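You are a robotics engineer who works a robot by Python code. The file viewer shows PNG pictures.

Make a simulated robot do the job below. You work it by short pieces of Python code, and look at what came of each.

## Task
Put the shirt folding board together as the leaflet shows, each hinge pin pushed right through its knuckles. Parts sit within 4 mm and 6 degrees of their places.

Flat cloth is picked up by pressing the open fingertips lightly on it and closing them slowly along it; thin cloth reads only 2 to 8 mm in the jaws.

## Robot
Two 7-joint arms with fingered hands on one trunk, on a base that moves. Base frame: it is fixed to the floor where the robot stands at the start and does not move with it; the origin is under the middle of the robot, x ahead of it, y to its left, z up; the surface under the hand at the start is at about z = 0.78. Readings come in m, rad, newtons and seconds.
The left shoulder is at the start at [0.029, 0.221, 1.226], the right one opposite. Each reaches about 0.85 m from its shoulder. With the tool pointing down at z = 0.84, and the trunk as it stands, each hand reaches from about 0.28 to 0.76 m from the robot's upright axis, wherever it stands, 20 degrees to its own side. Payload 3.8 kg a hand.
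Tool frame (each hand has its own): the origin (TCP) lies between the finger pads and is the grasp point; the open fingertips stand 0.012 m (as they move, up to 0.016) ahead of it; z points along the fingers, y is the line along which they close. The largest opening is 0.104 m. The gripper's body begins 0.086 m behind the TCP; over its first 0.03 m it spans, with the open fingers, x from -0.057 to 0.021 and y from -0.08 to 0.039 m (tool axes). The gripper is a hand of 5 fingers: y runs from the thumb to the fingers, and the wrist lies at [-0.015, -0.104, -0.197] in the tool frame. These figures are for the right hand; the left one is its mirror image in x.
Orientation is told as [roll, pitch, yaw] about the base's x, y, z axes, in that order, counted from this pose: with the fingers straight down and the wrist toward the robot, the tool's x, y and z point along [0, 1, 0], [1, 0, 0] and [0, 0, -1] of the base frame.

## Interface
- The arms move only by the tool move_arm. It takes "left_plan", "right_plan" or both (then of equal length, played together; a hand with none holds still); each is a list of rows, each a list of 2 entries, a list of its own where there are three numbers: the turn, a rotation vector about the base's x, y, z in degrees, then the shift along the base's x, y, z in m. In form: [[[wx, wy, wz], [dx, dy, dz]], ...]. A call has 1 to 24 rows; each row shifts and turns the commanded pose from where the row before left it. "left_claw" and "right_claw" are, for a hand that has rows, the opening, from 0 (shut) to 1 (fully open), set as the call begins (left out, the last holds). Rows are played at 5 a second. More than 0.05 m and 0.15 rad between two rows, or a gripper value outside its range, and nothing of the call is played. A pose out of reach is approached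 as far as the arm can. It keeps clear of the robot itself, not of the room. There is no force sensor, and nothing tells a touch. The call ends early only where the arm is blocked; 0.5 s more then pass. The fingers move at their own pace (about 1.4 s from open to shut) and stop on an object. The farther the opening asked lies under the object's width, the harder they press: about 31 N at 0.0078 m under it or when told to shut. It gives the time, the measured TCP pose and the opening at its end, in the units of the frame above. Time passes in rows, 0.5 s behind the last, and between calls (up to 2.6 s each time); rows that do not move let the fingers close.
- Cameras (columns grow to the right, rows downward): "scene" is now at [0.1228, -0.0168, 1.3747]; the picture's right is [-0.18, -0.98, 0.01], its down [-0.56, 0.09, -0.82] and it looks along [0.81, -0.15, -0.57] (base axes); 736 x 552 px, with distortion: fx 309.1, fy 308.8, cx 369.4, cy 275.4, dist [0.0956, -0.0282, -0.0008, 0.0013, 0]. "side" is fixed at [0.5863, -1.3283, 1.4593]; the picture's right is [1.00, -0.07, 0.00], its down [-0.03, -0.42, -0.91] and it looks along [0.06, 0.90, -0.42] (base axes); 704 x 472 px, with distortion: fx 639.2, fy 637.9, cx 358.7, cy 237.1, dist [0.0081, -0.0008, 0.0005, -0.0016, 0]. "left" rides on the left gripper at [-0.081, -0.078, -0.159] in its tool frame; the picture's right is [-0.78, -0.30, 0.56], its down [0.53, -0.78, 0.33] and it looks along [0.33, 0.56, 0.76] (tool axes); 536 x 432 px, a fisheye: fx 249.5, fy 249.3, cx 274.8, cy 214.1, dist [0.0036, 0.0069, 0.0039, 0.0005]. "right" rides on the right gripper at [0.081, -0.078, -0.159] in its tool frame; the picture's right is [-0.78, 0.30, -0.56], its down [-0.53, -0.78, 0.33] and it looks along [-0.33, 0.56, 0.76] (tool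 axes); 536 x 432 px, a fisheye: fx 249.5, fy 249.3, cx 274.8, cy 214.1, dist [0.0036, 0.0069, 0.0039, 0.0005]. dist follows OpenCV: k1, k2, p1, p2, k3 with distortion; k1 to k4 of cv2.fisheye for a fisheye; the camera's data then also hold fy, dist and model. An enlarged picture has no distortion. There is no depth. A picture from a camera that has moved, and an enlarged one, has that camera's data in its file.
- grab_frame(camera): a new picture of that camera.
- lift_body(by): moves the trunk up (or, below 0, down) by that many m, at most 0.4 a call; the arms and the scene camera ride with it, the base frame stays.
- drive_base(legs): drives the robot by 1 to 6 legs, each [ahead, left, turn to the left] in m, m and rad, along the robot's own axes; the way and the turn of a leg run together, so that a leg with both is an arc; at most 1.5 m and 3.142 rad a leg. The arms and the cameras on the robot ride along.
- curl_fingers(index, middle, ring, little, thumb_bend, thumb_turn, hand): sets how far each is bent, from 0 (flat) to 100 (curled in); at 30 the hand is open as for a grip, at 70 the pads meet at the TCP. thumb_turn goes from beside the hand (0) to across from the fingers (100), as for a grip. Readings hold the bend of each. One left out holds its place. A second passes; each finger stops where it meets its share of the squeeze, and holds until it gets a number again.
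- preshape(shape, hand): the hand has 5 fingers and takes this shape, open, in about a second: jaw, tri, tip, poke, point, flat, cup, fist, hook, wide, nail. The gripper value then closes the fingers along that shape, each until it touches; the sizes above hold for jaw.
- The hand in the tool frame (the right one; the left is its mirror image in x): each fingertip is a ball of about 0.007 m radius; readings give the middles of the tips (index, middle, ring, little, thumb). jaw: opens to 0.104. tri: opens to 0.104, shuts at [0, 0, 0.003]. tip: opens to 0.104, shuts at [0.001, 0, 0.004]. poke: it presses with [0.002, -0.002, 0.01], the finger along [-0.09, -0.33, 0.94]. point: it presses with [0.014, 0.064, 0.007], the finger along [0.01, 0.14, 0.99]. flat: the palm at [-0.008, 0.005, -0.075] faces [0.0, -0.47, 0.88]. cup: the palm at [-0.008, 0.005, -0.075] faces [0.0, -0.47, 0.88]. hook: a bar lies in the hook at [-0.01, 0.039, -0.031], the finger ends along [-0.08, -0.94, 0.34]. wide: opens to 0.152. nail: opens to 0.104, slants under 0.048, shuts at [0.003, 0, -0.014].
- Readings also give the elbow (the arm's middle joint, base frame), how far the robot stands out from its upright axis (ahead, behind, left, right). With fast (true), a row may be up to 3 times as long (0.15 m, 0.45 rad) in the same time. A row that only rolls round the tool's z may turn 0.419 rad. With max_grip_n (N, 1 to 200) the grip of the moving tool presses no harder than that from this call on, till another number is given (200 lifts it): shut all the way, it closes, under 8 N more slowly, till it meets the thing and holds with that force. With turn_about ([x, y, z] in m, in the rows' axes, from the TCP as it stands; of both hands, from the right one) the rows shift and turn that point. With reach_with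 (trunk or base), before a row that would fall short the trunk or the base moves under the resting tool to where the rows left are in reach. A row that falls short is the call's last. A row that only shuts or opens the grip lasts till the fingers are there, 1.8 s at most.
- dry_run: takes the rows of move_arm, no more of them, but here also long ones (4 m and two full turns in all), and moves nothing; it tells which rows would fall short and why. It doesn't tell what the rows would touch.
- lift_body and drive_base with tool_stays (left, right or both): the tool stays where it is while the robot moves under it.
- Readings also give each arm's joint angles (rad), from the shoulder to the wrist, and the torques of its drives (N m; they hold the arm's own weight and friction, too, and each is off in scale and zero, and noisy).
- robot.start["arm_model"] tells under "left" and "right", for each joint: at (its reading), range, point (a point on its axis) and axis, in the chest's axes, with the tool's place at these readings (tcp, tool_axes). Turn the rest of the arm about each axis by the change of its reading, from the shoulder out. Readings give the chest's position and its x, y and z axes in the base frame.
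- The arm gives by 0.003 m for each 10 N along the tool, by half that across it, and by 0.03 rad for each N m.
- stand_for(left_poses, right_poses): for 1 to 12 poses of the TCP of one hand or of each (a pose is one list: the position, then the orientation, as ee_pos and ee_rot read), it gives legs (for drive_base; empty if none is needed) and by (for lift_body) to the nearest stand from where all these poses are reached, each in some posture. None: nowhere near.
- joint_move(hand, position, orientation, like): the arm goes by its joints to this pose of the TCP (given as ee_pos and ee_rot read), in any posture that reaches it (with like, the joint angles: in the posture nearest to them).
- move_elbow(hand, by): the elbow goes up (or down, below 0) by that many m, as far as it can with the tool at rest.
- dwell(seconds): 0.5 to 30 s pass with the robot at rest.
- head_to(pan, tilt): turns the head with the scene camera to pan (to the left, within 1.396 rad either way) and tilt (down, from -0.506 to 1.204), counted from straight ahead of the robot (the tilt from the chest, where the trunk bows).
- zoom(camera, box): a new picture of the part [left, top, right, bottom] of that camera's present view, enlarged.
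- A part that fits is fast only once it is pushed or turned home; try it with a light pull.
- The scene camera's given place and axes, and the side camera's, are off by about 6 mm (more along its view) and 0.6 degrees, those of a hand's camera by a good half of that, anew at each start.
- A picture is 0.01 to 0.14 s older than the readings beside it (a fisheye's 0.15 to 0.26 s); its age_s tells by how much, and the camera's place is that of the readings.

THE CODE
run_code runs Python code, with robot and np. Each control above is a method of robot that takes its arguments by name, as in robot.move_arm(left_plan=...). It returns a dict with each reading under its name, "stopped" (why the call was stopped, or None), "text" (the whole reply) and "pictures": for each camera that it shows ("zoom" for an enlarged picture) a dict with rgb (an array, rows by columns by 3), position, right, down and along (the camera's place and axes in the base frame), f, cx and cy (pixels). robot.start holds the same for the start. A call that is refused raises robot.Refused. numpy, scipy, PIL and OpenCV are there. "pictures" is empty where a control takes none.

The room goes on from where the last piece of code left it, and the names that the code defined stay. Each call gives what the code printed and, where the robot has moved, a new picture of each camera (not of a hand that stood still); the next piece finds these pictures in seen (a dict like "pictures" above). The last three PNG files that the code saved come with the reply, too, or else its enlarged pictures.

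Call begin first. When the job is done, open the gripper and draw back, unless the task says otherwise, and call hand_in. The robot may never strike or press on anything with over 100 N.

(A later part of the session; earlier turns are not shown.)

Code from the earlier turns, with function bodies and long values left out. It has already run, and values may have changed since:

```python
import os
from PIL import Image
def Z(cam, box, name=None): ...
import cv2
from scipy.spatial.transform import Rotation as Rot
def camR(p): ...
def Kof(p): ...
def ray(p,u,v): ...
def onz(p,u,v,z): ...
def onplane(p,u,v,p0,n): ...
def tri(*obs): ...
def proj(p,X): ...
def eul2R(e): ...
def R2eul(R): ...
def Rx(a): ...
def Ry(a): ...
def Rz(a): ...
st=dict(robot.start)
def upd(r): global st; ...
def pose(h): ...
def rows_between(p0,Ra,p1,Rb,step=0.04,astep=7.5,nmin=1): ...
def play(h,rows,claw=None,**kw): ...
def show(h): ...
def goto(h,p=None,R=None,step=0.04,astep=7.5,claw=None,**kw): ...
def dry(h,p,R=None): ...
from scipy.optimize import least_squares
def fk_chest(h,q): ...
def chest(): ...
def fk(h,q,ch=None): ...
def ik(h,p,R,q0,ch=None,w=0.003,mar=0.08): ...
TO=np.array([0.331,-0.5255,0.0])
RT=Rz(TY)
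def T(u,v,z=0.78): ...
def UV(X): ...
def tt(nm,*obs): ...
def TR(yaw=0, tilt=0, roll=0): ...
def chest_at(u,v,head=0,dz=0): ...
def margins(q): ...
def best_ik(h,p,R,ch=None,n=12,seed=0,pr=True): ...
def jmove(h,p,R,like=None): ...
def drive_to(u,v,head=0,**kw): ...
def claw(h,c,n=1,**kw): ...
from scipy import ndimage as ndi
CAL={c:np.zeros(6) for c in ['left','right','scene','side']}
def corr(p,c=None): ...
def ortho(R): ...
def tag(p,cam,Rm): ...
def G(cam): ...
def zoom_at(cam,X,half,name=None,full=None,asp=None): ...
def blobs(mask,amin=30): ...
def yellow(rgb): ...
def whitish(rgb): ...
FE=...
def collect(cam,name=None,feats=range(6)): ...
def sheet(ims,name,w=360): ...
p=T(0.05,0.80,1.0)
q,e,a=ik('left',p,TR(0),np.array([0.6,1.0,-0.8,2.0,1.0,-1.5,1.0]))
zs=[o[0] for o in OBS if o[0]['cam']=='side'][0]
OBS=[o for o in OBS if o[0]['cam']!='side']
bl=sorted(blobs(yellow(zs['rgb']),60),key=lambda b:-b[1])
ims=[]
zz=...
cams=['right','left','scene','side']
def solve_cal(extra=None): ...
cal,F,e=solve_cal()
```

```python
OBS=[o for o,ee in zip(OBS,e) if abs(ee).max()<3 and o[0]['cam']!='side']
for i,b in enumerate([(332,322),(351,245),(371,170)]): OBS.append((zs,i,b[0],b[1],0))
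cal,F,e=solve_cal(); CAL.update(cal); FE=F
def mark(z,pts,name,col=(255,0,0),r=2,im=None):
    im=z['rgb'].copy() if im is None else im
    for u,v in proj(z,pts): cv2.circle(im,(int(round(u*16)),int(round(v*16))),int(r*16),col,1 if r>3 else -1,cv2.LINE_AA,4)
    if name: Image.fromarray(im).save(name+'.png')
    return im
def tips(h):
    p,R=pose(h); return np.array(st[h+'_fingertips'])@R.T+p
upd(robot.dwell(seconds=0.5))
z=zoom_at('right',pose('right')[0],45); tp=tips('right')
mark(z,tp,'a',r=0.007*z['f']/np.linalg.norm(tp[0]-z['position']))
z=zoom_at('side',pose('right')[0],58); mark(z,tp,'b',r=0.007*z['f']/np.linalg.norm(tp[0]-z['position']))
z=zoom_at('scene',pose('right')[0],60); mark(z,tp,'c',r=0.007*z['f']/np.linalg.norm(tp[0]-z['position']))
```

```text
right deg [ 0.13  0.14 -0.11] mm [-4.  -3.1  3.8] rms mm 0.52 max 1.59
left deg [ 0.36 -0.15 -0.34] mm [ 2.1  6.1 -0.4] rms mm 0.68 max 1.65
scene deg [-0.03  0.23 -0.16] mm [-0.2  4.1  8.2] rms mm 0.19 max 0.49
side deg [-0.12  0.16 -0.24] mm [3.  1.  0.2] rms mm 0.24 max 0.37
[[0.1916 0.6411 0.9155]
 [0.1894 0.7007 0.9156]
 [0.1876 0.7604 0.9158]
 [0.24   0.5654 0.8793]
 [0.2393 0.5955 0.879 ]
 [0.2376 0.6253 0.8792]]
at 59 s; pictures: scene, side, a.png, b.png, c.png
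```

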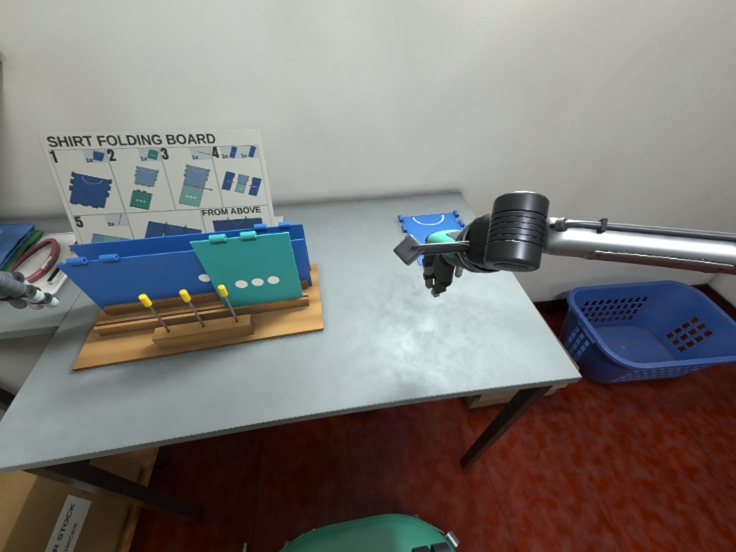

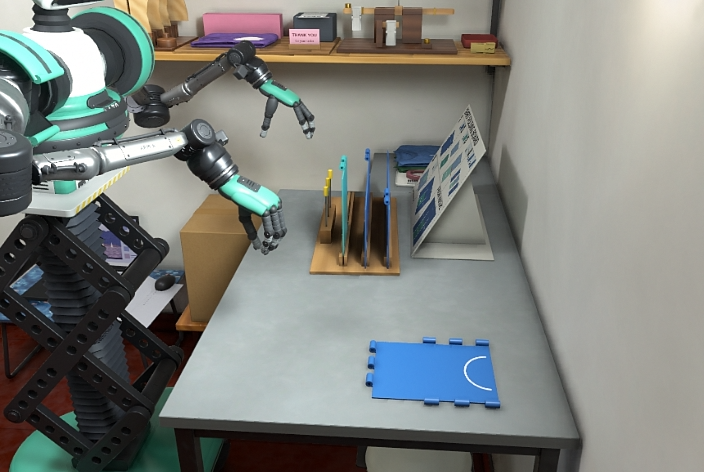

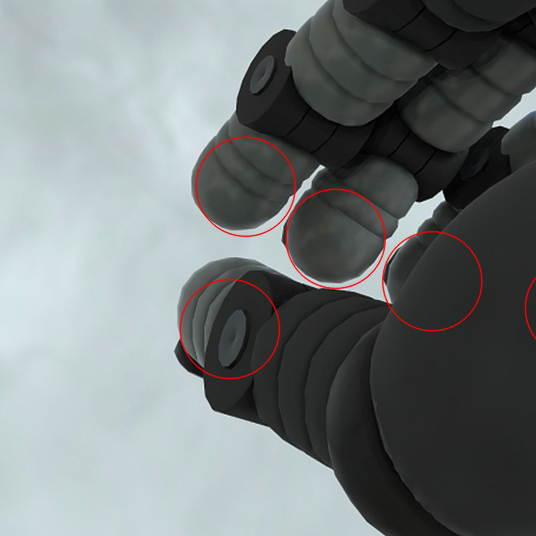

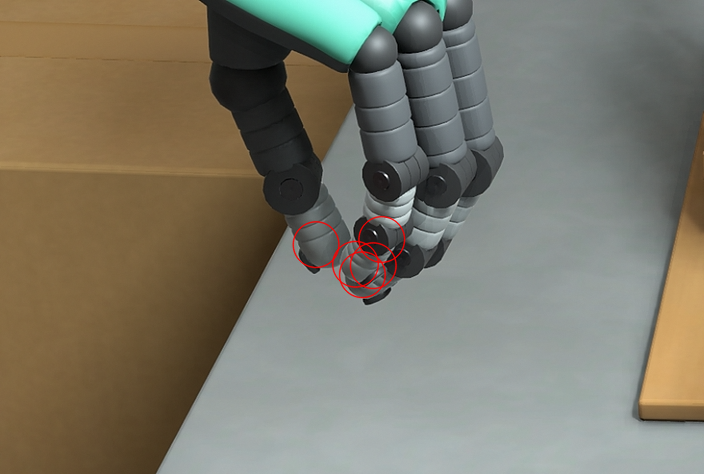

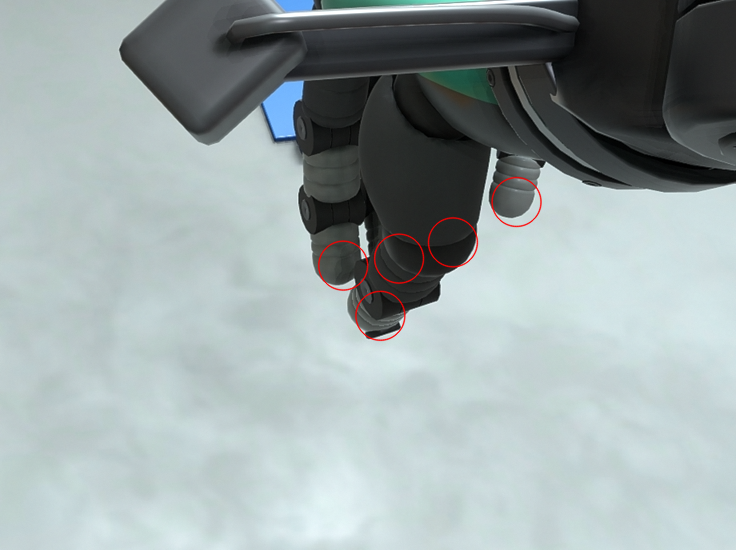

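```python
goto('left',T(0.02,0.88,1.03),TR(0))
r=upd(robot.lift_body(by=-0.08)); print(st['chest position'],st['chest axes'],st['stands out']); show('right'); show('left')
goto('right',T(0.27,0.10,0.86),TR(0),claw=0.6); upd(robot.dwell(seconds=1))
za=zoom_at('right',T(0.43,0.15,0.78),85,'a')
zb=zoom_at('scene',T(0.43,0.15,0.78),62,'b')
zc=zoom_at('side',T(0.43,0.15,0.78),85,'c')
```

```text
left at [0.4747 0.3415 1.0313] err mm [-0.9 -1.3  1.3] deg [-0.3 -0.1  0.1]
[0.0923, -0.0251, 1.1427] [[0.9777, -0.145, -0.1518], [0.1467, 0.9892, -0.0001], [0.1502, -0.0222, 0.9884]] [0.492, 0.382, 0.483, 0.544]
right pos [ 0.4896 -0.2654  0.8723] rot [ 0.2 -0.3 -8. ] w 0.0038 q [0.833, 1.11, -0.89, 2.361, 0.639, -1.405, 1.096] elb [0.1688, -0.5159, 1.0326]
left pos [0.4737 0.342  0.9531] rot [ 0.3 -0.1 -7.9] w 0.1039 q [-0.222, 0.649, 0.927, 2.414, 1.066, -1.709, 0.03] elb [0.1268, 0.3893, 0.9254]
right at [ 0.613  -0.4653  0.8581] err mm [ 0.6 -0.5 -1.9] deg [-0.1  0.4 -0.3]
at 64 s; pictures: scene, right, left, side, a.png, b.png, c.png
```

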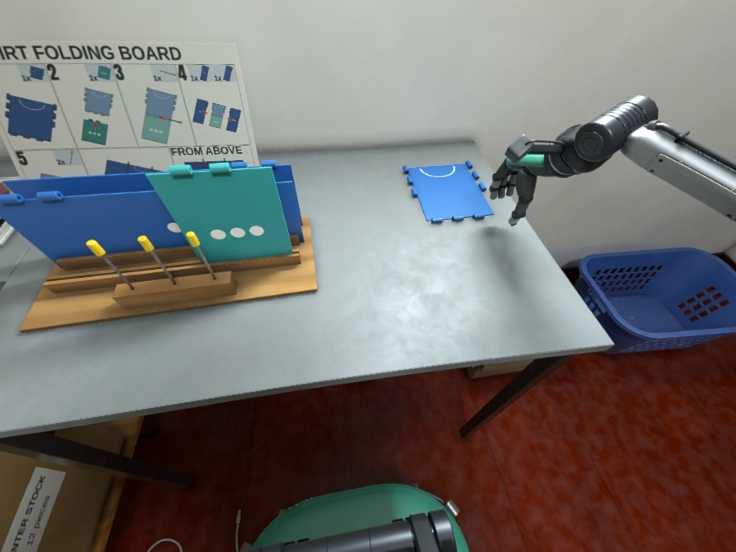

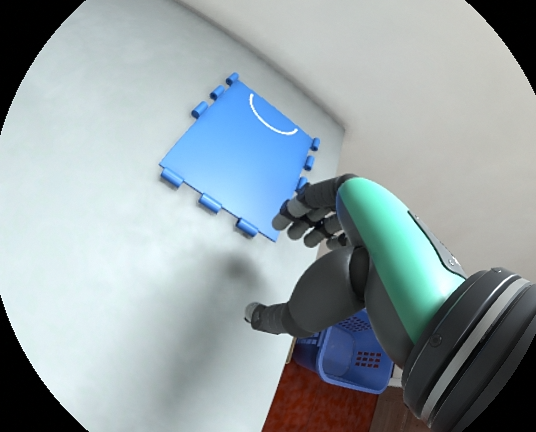

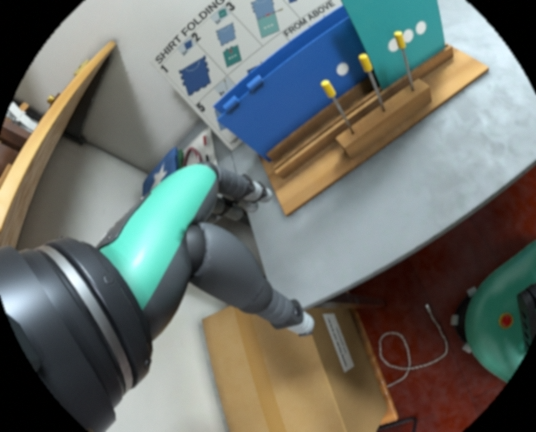

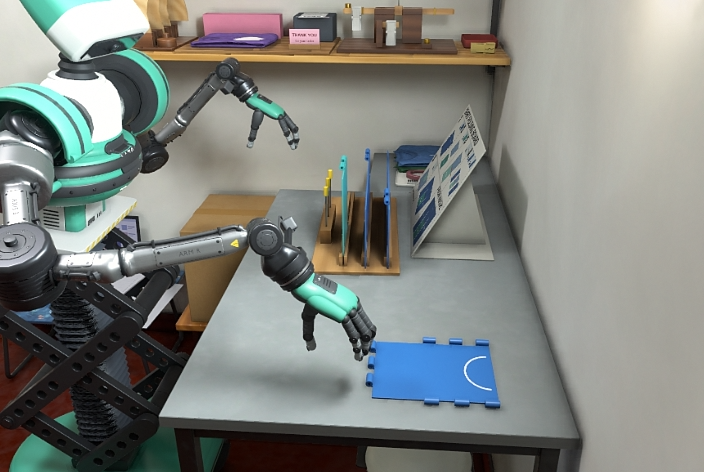

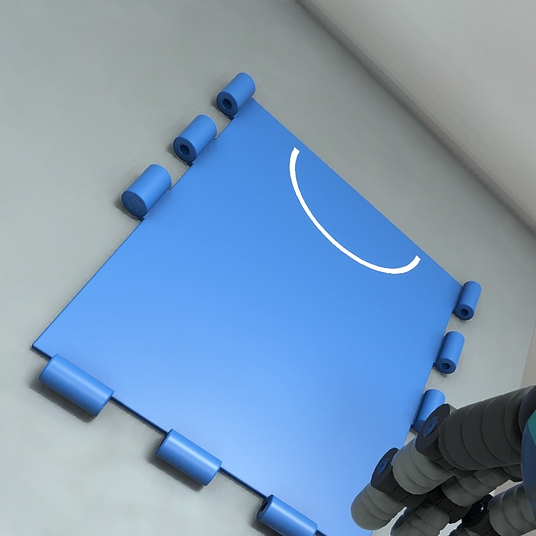

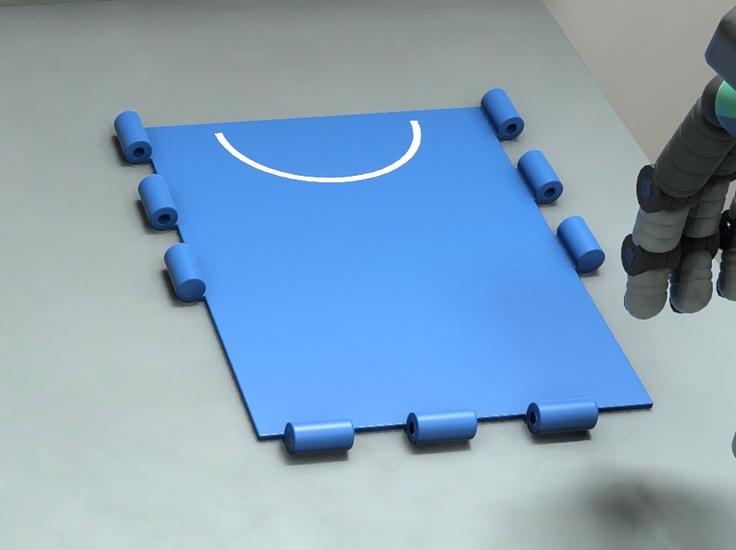

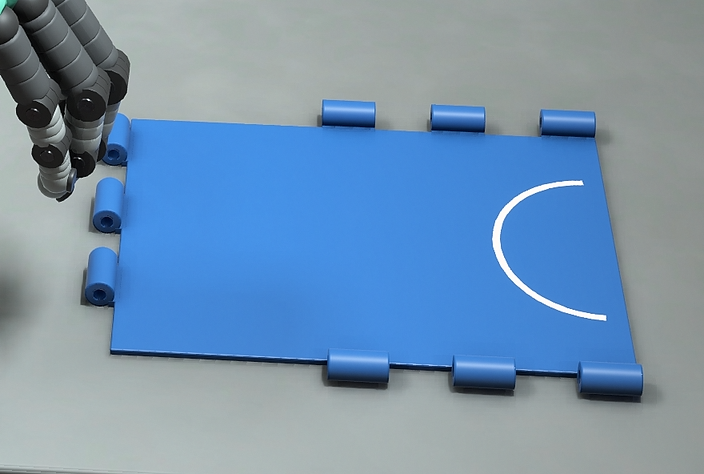

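```python
a=tt('NL',(za,32,346),(zb,258,437),(zc,132,119))
b=tt('NR',(zb,652,404),(zc,111,350))
tt('arcL end',(za,296,149),(zb,219,133),(zc,583,183))
tt('arcR end',(za,418,258),(zb,414,121),(zc,606,318))
h1=tt('L1 hole',(za,228,104),(zb,139,152))
h2=tt('L2 hole',(za,185,150),(zb,165,218))
h3=tt('R1 hole',(za,464,312),(zb,511,127))
h4=tt('R2 hole',(za,445,366),(zb,550,192))
tt('L3 end',(za,133,204),(zb,190,290))
print(np.linalg.norm(a-b),np.linalg.norm(h1-h3),np.linalg.norm(h2-h4),np.linalg.norm(h1-h2))
zd=zoom_at('right',T(0.325,0.165,0.785),45,'a')
ze=zoom_at('right',T(0.48,0.24,0.785),45,'b')
```

```text
NL [0.3332 0.225  0.7822] [0.0018, 0.0006, 0.0012]
NR [0.3333 0.0677 0.7826] [0.0001, 0.0001]
arcL end [0.5284 0.1902 0.7839] [0.0013, 0.0003, 0.001]
arcR end [0.5278 0.0996 0.784 ] [0.0016, 0.0005, 0.0012]
L1 hole [0.5164 0.2294 0.7847] [0.0007, 0.0007]
L2 hole [0.4664 0.2297 0.7857] [0.001, 0.001]
R1 hole [0.5189 0.0569 0.7827] [0.0011, 0.0011]
R2 hole [0.4635 0.0605 0.7872] [0.0011, 0.0011]
L3 end [0.4179 0.2308 0.7854] [0.0012, 0.0012]
0.1573291627736516 0.17252107454826823 0.1692247974848813 0.050012406747378994
at 64 s; pictures: a.png, b.png
```

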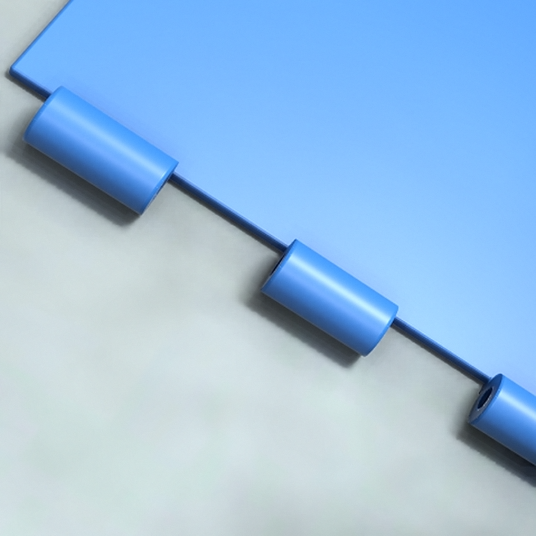

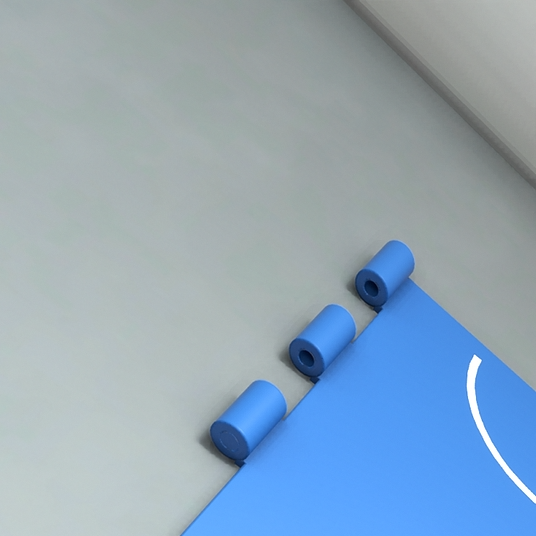

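```python
def step(h,d=(0,0,0),w=(0,0,0),n=1,**kw):
    # relative move in table axes
    dd=RT@np.array(d,float)/n; ww=RT@np.array(w,float)/n
    return play(h,[[list(map(float,ww)),list(map(float,dd))]]*n,**kw)
def jac(h):
    q=np.array(st[h+'_joint angles']); p,R,_=fk(h,q); J=np.zeros((6,7))
    for i in range(7):
        q2=q.copy(); q2[i]+=1e-4; p2,R2,_=fk(h,q2); J[:3,i]=(p2-p)/1e-4; J[3:,i]=Rot.from_matrix(R2@R.T).as_rotvec()/1e-4
    return J
def avg(h,n=4):
    tp=[];tq=[];pp=[]
    for i in range(n):
        upd(robot.dwell(seconds=0.5)); tp.append(st[h+'_fingertips']); tq.append(st[h+'_joint torques']); pp.append(st[h+'_ee_pos'])
    return np.mean(pp,0),np.mean(tp,0),np.mean(tq,0),np.std(tq,0),np.std(pp,0)
goto('right',T(0.41,0.148,0.83),TR(0),claw=0.85)
goto('right',T(0.41,0.148,0.80),TR(0))
pp,tp,tq0,sd,sp=avg('right'); print(UV(pp),tp,tq0,sd,sp); show('right')
J=jac('right')
for i in range(9):
    step('right',(0,0,-0.001)); tq=np.array(st['right_joint torques'])
    f=-np.linalg.lstsq(J[:3].T,tq-tq0,rcond=None)[0]
    print(i+1,UV(st['right_ee_pos']),np.degrees(st['right_ee_rot']).round(1),(tq-tq0).round(2),f.round(1),np.array(st['right_fingertips'])[[0,1,4],1:].ravel())
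```

```text
right at [ 0.7551 -0.4379  0.8276] err mm [-2.7 -0.8 -2.4] deg [0.1 0.2 0.4]
right at [ 0.7601 -0.4374  0.8018] err mm [ 2.3 -0.3  1.8] deg [-0.1 -0.3 -0. ]
[0.4124 0.1481 0.8016] [[ 0.0063  0.0508  0.0043]
 [-0.0112  0.0523  0.0037]
 [-0.0277  0.0525  0.0005]
 [-0.0418  0.0471 -0.0147]
 [-0.0005 -0.052   0.0024]] [18.005   2.5525  4.605   4.41   -0.0425  0.75   -0.02  ] [0.1186 0.2024 0.0541 0.0524 0.0083 0.0141 0.0071] [0. 0. 0.]
right pos [ 0.7602 -0.4374  0.8016] rot [-0.1 -0.3 -8.2] w 0.0891 q [1.236, 0.473, -0.857, 0.723, 0.86, -0.887, 0.131] elb [0.3287, -0.3968, 1.0284]
1 [0.4112 0.1489 0.8004] [-0.1 -0.3 -8.2] [-0.21 -0.12 -0.2  -0.28 -0.07  0.09  0.04] [-1.3  0.3  1.1] [ 0.0508  0.0043  0.0523  0.0037 -0.052   0.0024]
2 [0.4113 0.1488 0.7983] [-0.1 -0.3 -8.2] [-0.36 -0.06 -0.06  0.14  0.02  0.05  0.01] [-0.1 -0.2  0.4] [ 0.0508  0.0043  0.0523  0.0037 -0.052   0.0024]
3 [0.4107 0.1481 0.7986] [ 0.  -0.2 -8.2] [-0.36  0.46 -0.09  0.26 -0.03  0.    0.03] [ 1.   0.1 -0.2] [ 0.0508  0.0043  0.0523  0.0037 -0.052   0.0024]
4 [0.4099 0.1491 0.7978] [ 0.  -0.2 -8.2] [-0.47  0.4   0.02  0.16 -0.04 -0.01  0.02] [0.8 0.1 0. ] [ 0.0508  0.0043  0.0523  0.0037 -0.052   0.0024]
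5 [0.4089 0.1496 0.7962] [-0.1 -0.3 -8.3] [-0.47 -0.21  0.14 -0.02  0.02  0.06 -0.05] [-0.6 -0.1  0.8] [ 0.0508  0.0043  0.0523  0.0037 -0.052   0.0024]
6 [0.4104 0.1503 0.7945] [-0.1 -0.2 -8.2] [-0.52  0.31 -0.16  0.2  -0.06  0.02  0.01] [0.5 0.  0.3] [ 0.0508  0.0043  0.0523  0.0037 -0.052   0.0024]
7 [0.4104 0.1502 0.7944] [-0.1 -0.2 -8.2] [ 0.21  0.29 -0.   -0.28  0.01 -0.02 -0.01] [-0.   0.5 -0.1] [ 0.0508  0.0043  0.0523  0.0037 -0.052   0.0024]
8 [0.4098 0.1501 0.7945] [-0.1 -0.5 -8.3] [-1.55 -0.4  -0.51 -0.81  0.08 -0.21 -0.02] [-0.9 -0.   2.8] [ 0.0508  0.0043  0.0513  0.0041 -0.052   0.0024]
9 [0.4097 0.1505 0.7947] [-0.2 -0.7 -8.2] [-3.38 -0.44 -1.2  -0.85  0.09 -0.59  0.01] [ 1.  -0.7  4.3] [ 0.0508  0.0043  0.0513  0.0041 -0.052   0.0024]
at 74 s; pictures: scene, right, side
```

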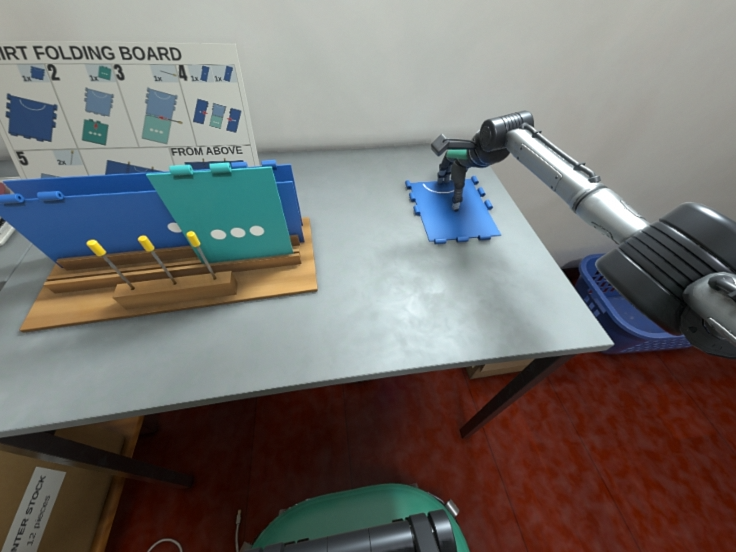

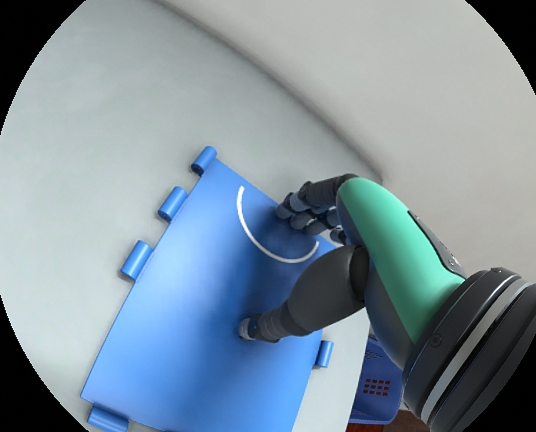

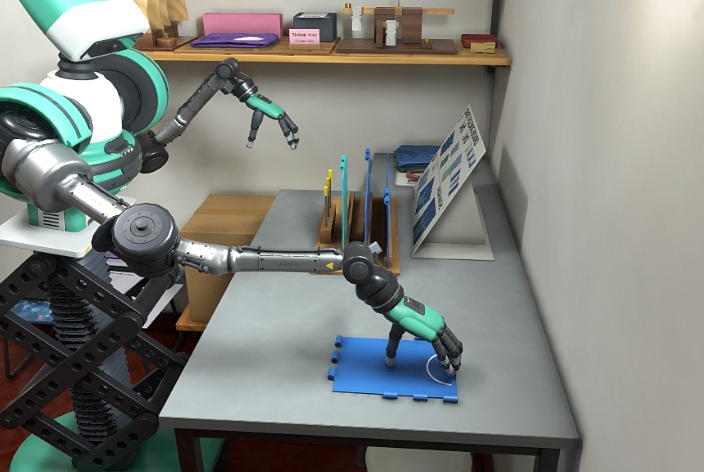

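```python
fl=sorted(os.listdir('.')); print(len(fl),fl[-50:])
zb=zoom_at('scene',T(0.38,0.15,0.78),70,'b')
zc=zoom_at('side',T(0.38,0.15,0.78),95,'c')
```

```text
10 ['.link', '.mark', '.new', '.shown', 'a.png', 'b.png', 'c.png', 'now.json', 'pics', 'printed.txt']
at 74 s; pictures: b.png, c.png
```

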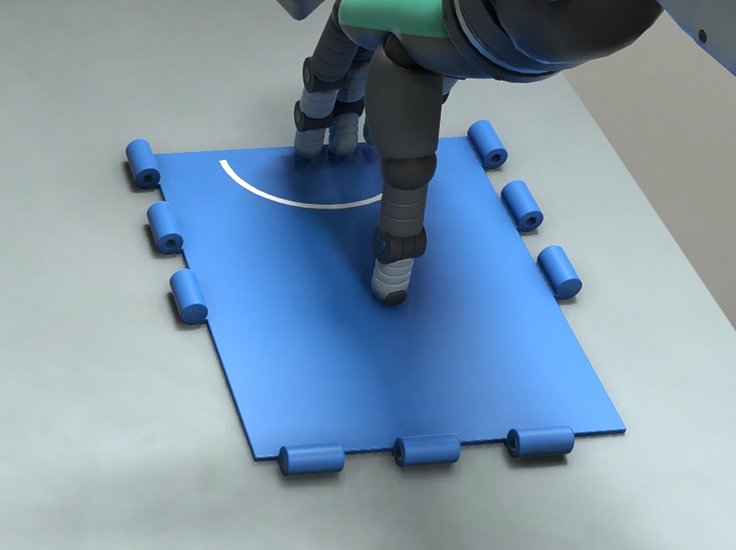

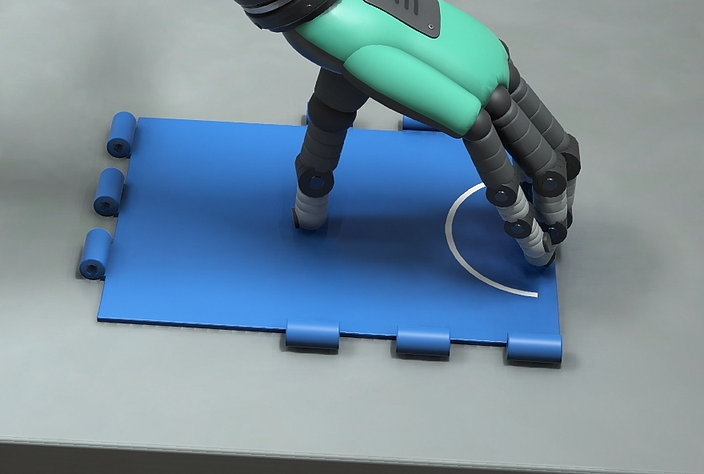

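```python
step('right',(0,0,0.02)); goto('right',T(0.33,0.10,0.88),TR(0)); upd(robot.dwell(seconds=0.5))
ZT=0.780
D=dict(W=0.158,L=0.206,g=0.006,rk=0.00625,kl=0.0235,k0=0.0222,ks=0.012,t=0.003,Ws=0.146,Lf=0.206,zt=ZT)
def model(kind,D):
    W,L,g,rk,kl=D['W'],D['L'],D['g'],D['rk'],D['kl']; top=g+L; hx=W/2+g
    kx=lambda i:-W/2+D['k0']+0.024*i
    ky=lambda i:top-D['ks']-0.024*i
    cx=lambda i:(np.array([kx(i)-kl/2,0,rk]),np.array([kx(i)+kl/2,0,rk]))
    cy=lambda s,i:(np.array([s*hx,ky(i)-kl/2,rk]),np.array([s*hx,ky(i)+kl/2,rk]))
    if kind=='C': return (-W/2,W/2,g,top),[cx(i) for i in(0,2,4)]+[cy(s,i) for s in(-1,1) for i in(0,2,4)]
    if kind=='F': return (-W/2,W/2,-g-D['Lf'],-g),[cx(i) for i in(1,3)]
    if kind=='L': return (-hx-g-D['Ws'],-hx-g,-g-D['Lf'],top),[cy(-1,i) for i in(1,3)]
    if kind=='R': return (hx+g,hx+g+D['Ws'],-g-D['Lf'],top),[cy(1,i) for i in(1,3)]
# pose P=(u,v,a): board origin (middle of flap hinge); a=0: neck away from robot (board y=+u, board x=-v)
def b2t(P,X,zt=None):
    X=np.atleast_2d(np.array(X,float)); Y=np.c_[X[:,1],-X[:,0],X[:,2]]@Rz(P[2]).T
    return Y+np.array([P[0],P[1],ZT if zt is None else zt])
def b2w(P,X,zt=None): return b2t(P,X,zt)@RT.T+TO
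def samples(kind,D,camb):
    (x0,x1,y0,y1),cyl=model(kind,D); rk=D['rk']; pts=[];tan=[];polys=[]
    c=[np.array(p) for p in[(x0,y0),(x1,y0),(x1,y1),(x0,y1)]]
    polys.append(np.array([[*p,z] for p in c for z in(0,D['t'])]))
    for i in range(4):
        a,b=c[i],c[(i+1)%4]; n=36 if (i%2==0 or kind in 'CF') else 70
        for z in(0.0003,D['t']):
            for s in np.linspace(0.02,0.98,n): pts.append([*(a+(b-a)*s),z]); tan.append([*((b-a)/np.linalg.norm(b-a)),0])
    for a,b in cyl:
        ax=(b-a)/np.linalg.norm(b-a); e1=np.array([0,0,1.]); e2=np.cross(ax,e1)
        th=np.linspace(0,2*np.pi,20,endpoint=False); ring=np.outer(np.cos(th),e1)+np.outer(np.sin(th),e2)
        polys.append(np.vstack([a+rk*ring,b+rk*ring]))
        for e in(a,b):
            for r_ in ring: pts.append(e+(rk-0.0002)*r_); tan.append(np.cross(ax,r_))
        w=camb-a; w-=ax*(w@ax); dd=np.linalg.norm(w); w/=dd; s=np.cross(ax,w); ca=rk/dd
        for sg in(-1,1):
            for f in np.linspace(0.1,0.9,7): pts.append(a+(b-a)*f+rk*(ca*w+sg*np.sqrt(1-ca*ca)*s)); tan.append(ax)
    return np.array(pts),np.array(tan),polys
def w2b(P,X):
    Y=(UV(X)-np.array([P[0],P[1],ZT]))@Rz(P[2]); return np.array([-Y[1],Y[0],Y[2]])
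def score(z):
    if 'sc' not in z:
        im=z['rgb'].astype(np.float32); z['sc']=cv2.GaussianBlur((im[...,2]-im[...,0])/(im[...,2]+im[...,0]+12),(0,0),0.7)
    return z['sc']
def find_edges(z,parts,D,rng_m):
    sc=score(z); H,W=sc.shape; mask=np.zeros((H,W),np.uint8); Ss=[]
    for kind,P in parts.items():
        pts,tan,polys=samples(kind,D,w2b(P,z['position'])); Ss.append((kind,P,pts,tan))
        for pl in polys: cv2.fillConvexPoly(mask,cv2.convexHull(np.round(np.clip(proj(z,b2w(P,pl,D['zt'])),-3000,3000)*8).astype(np.int32)),1,8,3)
    out={}
    for kind,P,pts,tan in Ss:
        Xw=b2w(P,pts,D['zt']); uv=proj(z,Xw); t=proj(z,b2w(P,pts+1e-4*tan,D['zt']))-uv; t/=np.linalg.norm(t,axis=1)[:,None]+1e-12; n=np.c_[-t[:,1],t[:,0]]
        pm=z['f']/np.linalg.norm(Xw-z['position'],axis=1); idx=[];tg=[];ns=[];pms=[]
        for i in range(len(uv)):
            Rr=max(3,rng_m*pm[i]); u,v=uv[i]
            if not(Rr+4<u<W-Rr-5 and Rr+4<v<H-Rr-5): continue
            m=lambda s:mask[int(round(v+s*n[i,1])),int(round(u+s*n[i,0]))]
            if m(1.8)==m(-1.8): continue
            nn=n[i] if m(-1.8) else -n[i]
            s=np.arange(-Rr-3,Rr+3.01,0.5); pr=ndi.map_coordinates(sc,[v+s*nn[1],u+s*nn[0]],order=1)
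            g=pr[:-8]-pr[8:]; j=np.argmax(g*(1-0.3*abs(s[4:-4])/Rr))
            if g[j]<0.12: continue
            lv=(pr[j]+pr[j+8])/2; k=j+np.argmax(pr[j:j+9]<lv); ss=s[k-1]+0.5*(pr[k-1]-lv)/(pr[k-1]-pr[k]+1e-9)
            idx.append(i);tg.append(uv[i]+ss*nn);ns.append(nn);pms.append(pm[i])
        out[kind]=(np.array(idx,int),np.array(tg).reshape(-1,2),np.array(ns).reshape(-1,2),np.array(pms))
    return out
def fit(zs,parts,free=(),rngs=(0.012,0.006,0.003,0.0015,0.001),D0=None,pr=True,shift=False,names=None):
    Dd=dict(D0 or D); parts={k:np.array(v,float) for k,v in parts.items()}; ks=list(parts); sh=np.zeros((len(zs),2))
    for rg in rngs:
        ed=[find_edges(z,parts,Dd,rg) for z in zs]
        cb=[{k:w2b(parts[k],z['position']) for k in ks} for z in zs]
        base=[{k:samples(k,Dd,cb[j][k])[0] for k in ks} for j in range(len(zs))]
        def res(x):
            d=dict(Dd); d.update({f:x[3*len(ks)+i]/1000 for i,f in enumerate(free)}); r=[]
            for j,z in enumerate(zs):
                for i,k in enumerate(ks):
                    idx,tg,ns,pm=ed[j][k]
                    if len(idx)==0: continue
                    pts=(samples(k,d,cb[j][k])[0] if free else base[j][k])[idx]
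                    P=x[3*i:3*i+3]*[1e-3,1e-3,1]
                    if shift and j>0: P=P+np.r_[x[len(x)-2*(len(zs)-j):][:2]*1e-3,0]
                    r.append(((proj(z,b2w(P,pts,d['zt']))-tg)*ns).sum(1)/pm*1000)
            return np.concatenate(r)
        x0=np.r_[np.concatenate([parts[k]*[1e3,1e3,1] for k in ks]),[Dd[f]*1000 for f in free],np.zeros(2*(len(zs)-1) if shift else 0)]
        s=least_squares(res,x0,loss='cauchy',f_scale=max(0.2,rg*250),diff_step=None,max_nfev=25)
        for i,k in enumerate(ks): parts[k]=s.x[3*i:3*i+3]*[1e-3,1e-3,1]
        Dd.update({f:s.x[3*len(ks)+i]/1000 for i,f in enumerate(free)})
    if pr: print({k:v.round(4).tolist() for k,v in parts.items()},{f:round(Dd[f]*1000,2) for f in free},'n',[[len(e[k][0]) for k in ks] for e in ed],'med',np.median(abs(s.fun)).round(2))
    if names:
        for z,e,nm in zip(zs,ed,names):
            im=z['rgb'].copy()
            for k in ks:
                if len(e[k][0]): mark(z,b2w(parts[k],samples(k,Dd,w2b(parts[k],z['position']))[0][e[k][0]],Dd['zt']),None,r=1,im=im)
            Image.fromarray(im).save(nm+'.png')
    return (parts,Dd) if free else parts
print(UV(onz(zb,255,458,0.783)),UV(onz(zb,626,430,0.783)))
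za=zoom_at('right',T(0.37,0.16,0.78),120)
zb=zoom_at('scene',T(0.37,0.16,0.78),70)
zc=zoom_at('side',T(0.37,0.16,0.78),95)
for z in(za,zb,zc): pp=fit([z],{'C':(0.262,0.155,-2)},free=('W','L','g','rk','kl','k0','ks'))
pp=fit([za,zb,zc],pp[0],names='abc')
```

```text
right at [ 0.672  -0.4741  0.8783] err mm [ 0.2 -0.8 -1.7] deg [-0.2  0.1  0.4]
[0.2704 0.2367 0.783 ] [0.2667 0.0794 0.783 ]
{'C': [0.2609, 0.1587, -1.3966]} {'W': np.float64(158.15), 'L': np.float64(203.69), 'g': np.float64(5.66), 'rk': np.float64(5.81), 'kl': np.float64(23.28), 'k0': np.float64(21.0), 'ks': np.float64(11.52)} n [[377]] med 0.11
{'C': [0.2636, 0.1577, -1.3124]} {'W': np.float64(157.7), 'L': np.float64(204.1), 'g': np.float64(6.08), 'rk': np.float64(6.04), 'kl': np.float64(23.02), 'k0': np.float64(20.9), 'ks': np.float64(11.82)} n [[304]] med 0.08
{'C': [0.2634, 0.1588, -1.2304]} {'W': np.float64(157.65), 'L': np.float64(204.83), 'g': np.float64(5.31), 'rk': np.float64(6.36), 'kl': np.float64(23.44), 'k0': np.float64(22.04), 'ks': np.float64(12.33)} n [[375]] med 0.15
{'C': [0.2613, 0.1585, -1.3816]} {} n [[360], [297], [361]] med 0.68
at 77 s; pictures: scene, right, side, a.png, b.png, c.png
```

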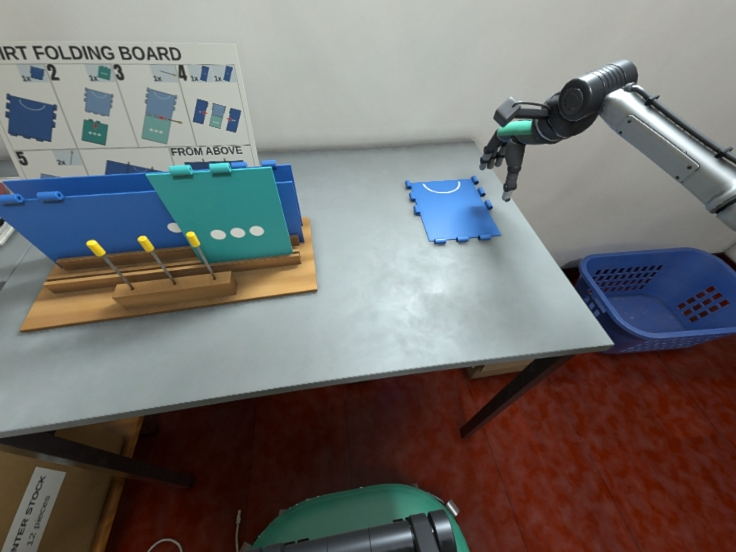

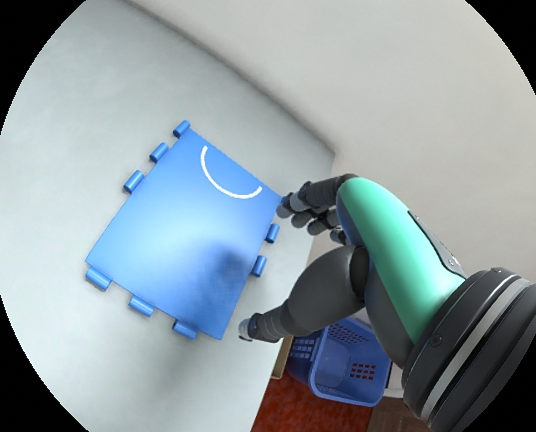

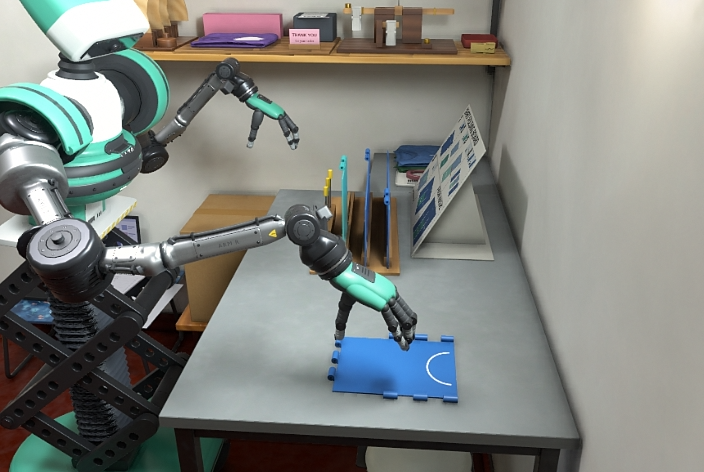

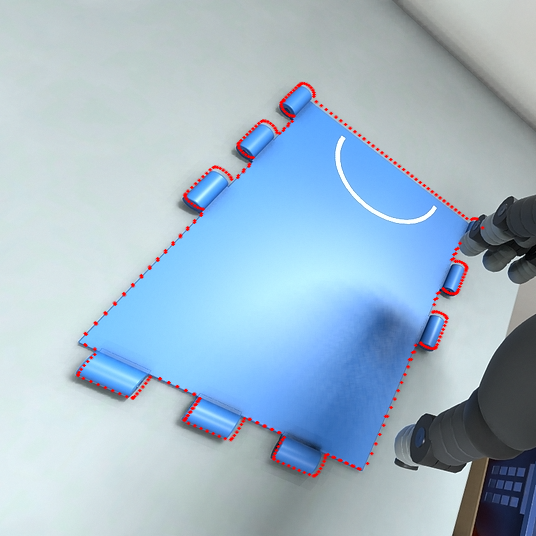

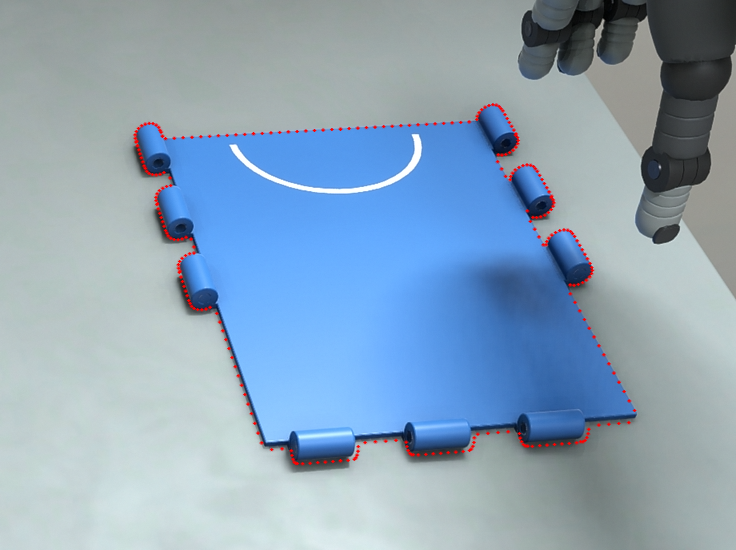

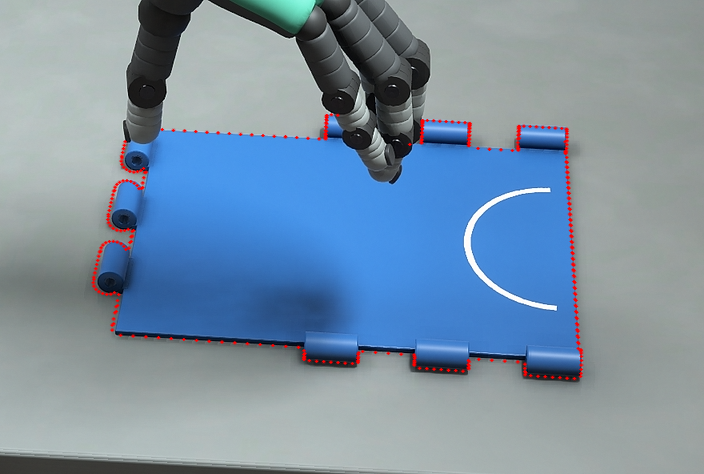

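```python
D.update(W=0.1577,L=0.2041,g=0.006,rk=0.006,kl=0.0231,k0=0.021,ks=0.0118,Lf=0.2041)
CMD={}
def resync(h=None):
    for k in ([h] if h else ['left','right']): CMD[k]=pose(k)
resync()
def play(h,rows,claw=None,blend=0.25,**kw):
    r=None
    for i in range(0,len(rows),24):
        a={h+'_plan':rows[i:i+24]}
        if claw is not None and i==0: a[h+'_claw']=claw
        r=upd(robot.move_arm(**a,**kw)); p,R=CMD[h]
        for w,d in rows[i:i+24]: p=p+np.array(d); R=Rot.from_rotvec(w,degrees=True).as_matrix()@R
        CMD[h]=(p,R)
        bad=[l for l in r['text'].split('\n') if 'out of reach' in l or 'blocked' in l or 'short' in l]
        if r.get('stopped') or bad:
            print('!!',bad,r.get('stopped')); resync(h); raise RuntimeError('move ended short')
    if blend:
        pm,Rm=pose(h); p,R=CMD[h]
        CMD[h]=(p+blend*(pm-p),Rot.from_rotvec(blend*Rot.from_matrix(Rm@R.T).as_rotvec()).as_matrix()@R)
    return r
def rep(h):
    p,R=CMD[h]; p1,R1=pose(h)
    print(h,'at',UV(p1),'off mm',((p1-p)@RT*1000).round(1),'deg',(Rot.from_matrix(R1@R.T).as_rotvec(degrees=True)@RT).round(1),'w',st[h+'_gripper_width'],'elb',UV(st[h+'_elbow']).round(2))
def goto(h,p=None,R=None,step=0.04,astep=7.5,claw=None,blend=0.25,pr=True,**kw):
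    p0,Ra=CMD[h]; p=p0 if p is None else np.array(p,float); R=Ra if R is None else R
    r=play(h,rows_between(p0,Ra,p,R,step,astep),claw,blend,**kw)
    if pr: rep(h)
    return r
def path(h,wps,step=0.04,astep=7.5,claw=None,blend=0.25,**kw):
    p0,Ra=CMD[h]; rows=[]
    for p,R in wps: rows+=rows_between(p0,Ra,np.array(p),R,step,astep); p0,Ra=np.array(p),R
    r=play(h,rows,claw,blend,**kw); rep(h); return r
def step(h,d=(0,0,0),w=(0,0,0),n=1,blend=0,**kw):
    dd=RT@np.array(d,float)/n; ww=RT@np.array(w,float)/n
    return play(h,[[list(map(float,ww)),list(map(float,dd))]]*n,blend=blend,**kw)
def dryp(h,wps):
    p0,Ra=CMD[h]; rows=[]
    for p,R in wps:
        rows.append([list(map(float,Rot.from_matrix(R@Ra.T).as_rotvec(degrees=True))),list(map(float,np.array(p)-p0))]); p0,Ra=np.array(p),R
    t=robot.dry_run(**{h+'_plan':rows})['text']; print('\n'.join(l for l in t.split('\n') if 'fingertips' not in l))
def torq(h,n=1):
    q=[np.array(st[h+'_joint torques'])]
    for i in range(n-1): upd(robot.dwell(seconds=0.5)); q.append(np.array(st[h+'_joint torques']))
    return np.mean(q,0)
def force(h,dq): return -np.linalg.lstsq(jac(h)[:3].T,dq,rcond=None)[0]@RT
ZC=0.7945
def press(h,u,v,yaw,depth=0.0035,op=0.85):
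    R=TR(yaw,-0.6); goto(h,T(u,v,0.83),R,claw=op,pr=False); goto(h,T(u,v,0.802),R,step=0.015,pr=False); step(h,(0,0,-0.002),blend=0.25); t0=torq(h)
    goto(h,T(u,v,ZC-depth),R,step=0.004,blend=0); print('force',force(h,torq(h)-t0).round(1))
def slide(h,P0,P1,step_=0.012,astep=3.0):
    # move the pressed part from pose P0 to P1 (u,v,deg), turning about the hand
    p,R=CMD[h]; da=P1[2]-P0[2]; X=UV(p); X1=Rz(da)@(X-[P0[0],P0[1],0])+[P1[0],P1[1],0]
    return goto(h,T(*X1),Rz(da)@R,step=step_,astep=astep,blend=0)
def lift(h,dz=0.04):
    p,R=CMD[h]; goto(h,p+[0,0,0.008],R,step=0.004,blend=0,pr=False); goto(h,p+[0,0,dz],R,pr=False)
PC=fit([zb],{'C':(0.263,0.158,-1.3)})['C']
dryp('right',[(T(0.36,0.156,0.80),TR(15)),(T(0.26,0.156,0.79),TR(15)),(T(0.081,0.10,0.79),TR(-74))])
press('right',0.36,0.156,15)
slide('right',PC,PC+[-0.05,0,0])
zb=zoom_at('scene',T(0.32,0.16,0.78),80); PC=fit([zb],{'C':PC+[-0.05,0,0]},names='b')['C']
```

```text
{'C': [0.2636, 0.1577, -1.3406]} {} n [[307]] med 0.08
every row is in reach
right at [0.3604 0.1565 0.7935] off mm [0.4 0.5 2.5] deg [ 0.1 -0.2 -0.4] w 0.0887 elb [-0.07  0.07  1.01]
force [-2.8 -0.5  4.2]
right at [0.3105 0.1549 0.7947] off mm [ 0.5 -1.1  3.7] deg [ 0.  -0.5 -0.4] w 0.0848 elb [-0.11  0.03  1.01]
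{'C': [0.2156, 0.1589, -1.3453]} {} n [[100]] med 0.09
at 82 s; pictures: scene, right, side, b.png
```

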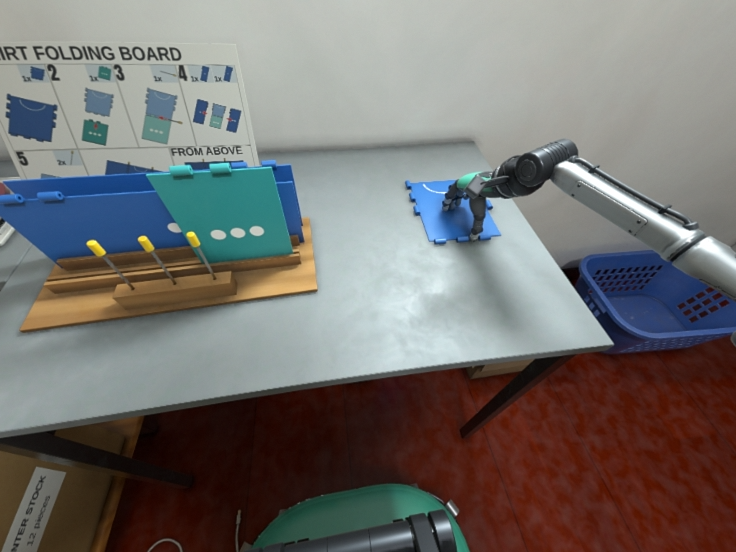

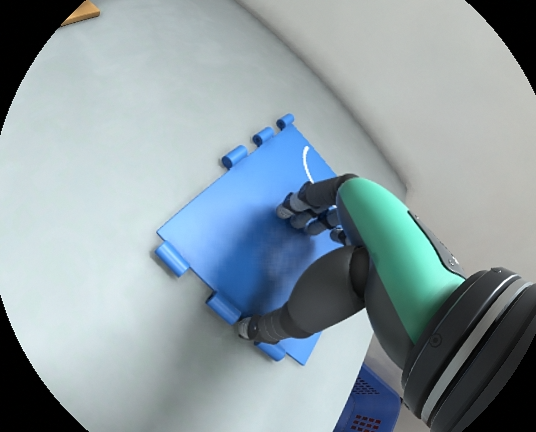

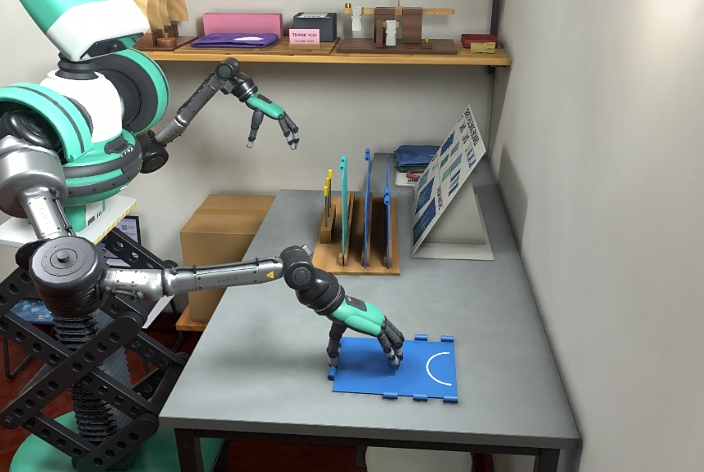

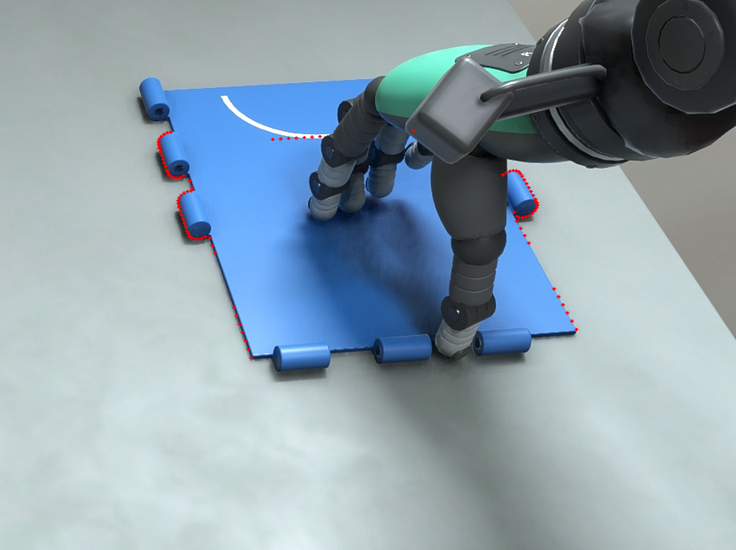

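```python
lift('right',0.03)
def meas(kinds,cams_=('scene',),names=None,rngs=(0.012,0.006,0.003,0.0015,0.001)):
    pts=np.vstack([b2w(P,[[x,y,0] for x in model(k,D)[0][:2] for y in model(k,D)[0][2:]]) for k,P in kinds.items()]); zs=[]
    for c in cams_:
        f=G(c); uv=proj(f,pts); H,W=f['rgb'].shape[:2]; lo=uv.min(0)-16; hi=uv.max(0)+16
        zs.append(tag(Z(c,[int(max(0,lo[0])),int(max(0,lo[1])),int(min(W,hi[0])),int(min(H,hi[1]))]),c,f['Rm']))
    global ZS; ZS=zs
    return fit(zs,kinds,names=names,rngs=rngs)
PC=meas({'C':(0.2636,0.1577,-1.3)})['C']
km=b2t(PC,[-D['W']/2+D['k0']+0.048,0,0])[0]; print(km)
claw('right',0.5); print(st['right_fingertips'])
fy=np.mean(np.array(st['right_fingertips'])[:2,1])
goto('right',T(km[0]+0.02-fy,km[1]+0.0025,0.82),TR(-1.3))
goto('right',T(km[0]+0.02-fy,km[1]+0.0025,0.7965),TR(-1.3),step=0.008)
step('right',(-0.003,0,0)); t0=torq('right')
for i in range(6):
    step('right',(-0.003,0,0)); rep('right'); print(force('right',torq('right')-t0).round(1))
meas({'C':PC+[-0.008,0,0]},('side',),'a')
```

```text
{'C': [0.2634, 0.1576, -1.3063]} {} n [[218]] med 0.07
[0.2637 0.1675 0.78  ]
right width 0.0514 bend [50.0, 50.0, 50.0, 50.0, 50.0, 100.0] t 85.0
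[[0.006, 0.033, 0.004], [-0.0109, 0.033, 0.0036], [-0.0264, 0.0343, 0.0001], [-0.0414, 0.0363, -0.0126], [-0.0005, -0.0346, 0.0032]]
right at [0.2524 0.1719 0.8198] off mm [ 1.3  1.4 -0.1] deg [ 0.2 -0.2  0. ] w 0.0521 elb [-0.15  0.    1.02]
right at [0.25   0.1715 0.7975] off mm [-0.5  1.1  0.8] deg [ 0.2 -0.1  0.2] w 0.0521 elb [-0.15  0.    1.01]
right at [0.244  0.1708 0.7988] off mm [-0.5  0.5  2. ] deg [ 0.2 -0.1  0.2] w 0.0521 elb [-0.15 -0.    1.02]
[-1.4 -0.8  0.5]
right at [0.2415 0.1717 0.7984] off mm [-0.   1.3  1.7] deg [ 0.2 -0.1  0.2] w 0.0521 elb [-0.15  0.    1.02]
[-0.6  0.1  0.8]
right at [0.2385 0.1706 0.7978] off mm [0.  0.3 1. ] deg [ 0.1 -0.2  0.1] w 0.0522 elb [-0.16 -0.    1.01]
[ 1.   0.4 -0.1]
right at [0.2364 0.1696 0.7995] off mm [ 0.9 -0.7  2.8] deg [ 0.1 -0.1  0.2] w 0.0519 elb [-0.16 -0.    1.02]
[ 1.5  0.6 -0. ]
right at [0.2316 0.1698 0.7972] off mm [-0.9 -0.5  0.5] deg [ 0.1 -0.1  0.2] w 0.0521 elb [-0.16 -0.01  1.02]
[-1.5 -0.6  2.4]
right at [0.2286 0.1699 0.7989] off mm [-0.9 -0.4  2.2] deg [ 0.1 -0.1  0.2] w 0.0517 elb [-0.16 -0.01  1.02]
[1.7 0.7 0.1]
{'C': [0.2537, 0.1581, -0.4728]} {} n [[365]] med 0.21
at 91 s; pictures: scene, right, side, a.png
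```

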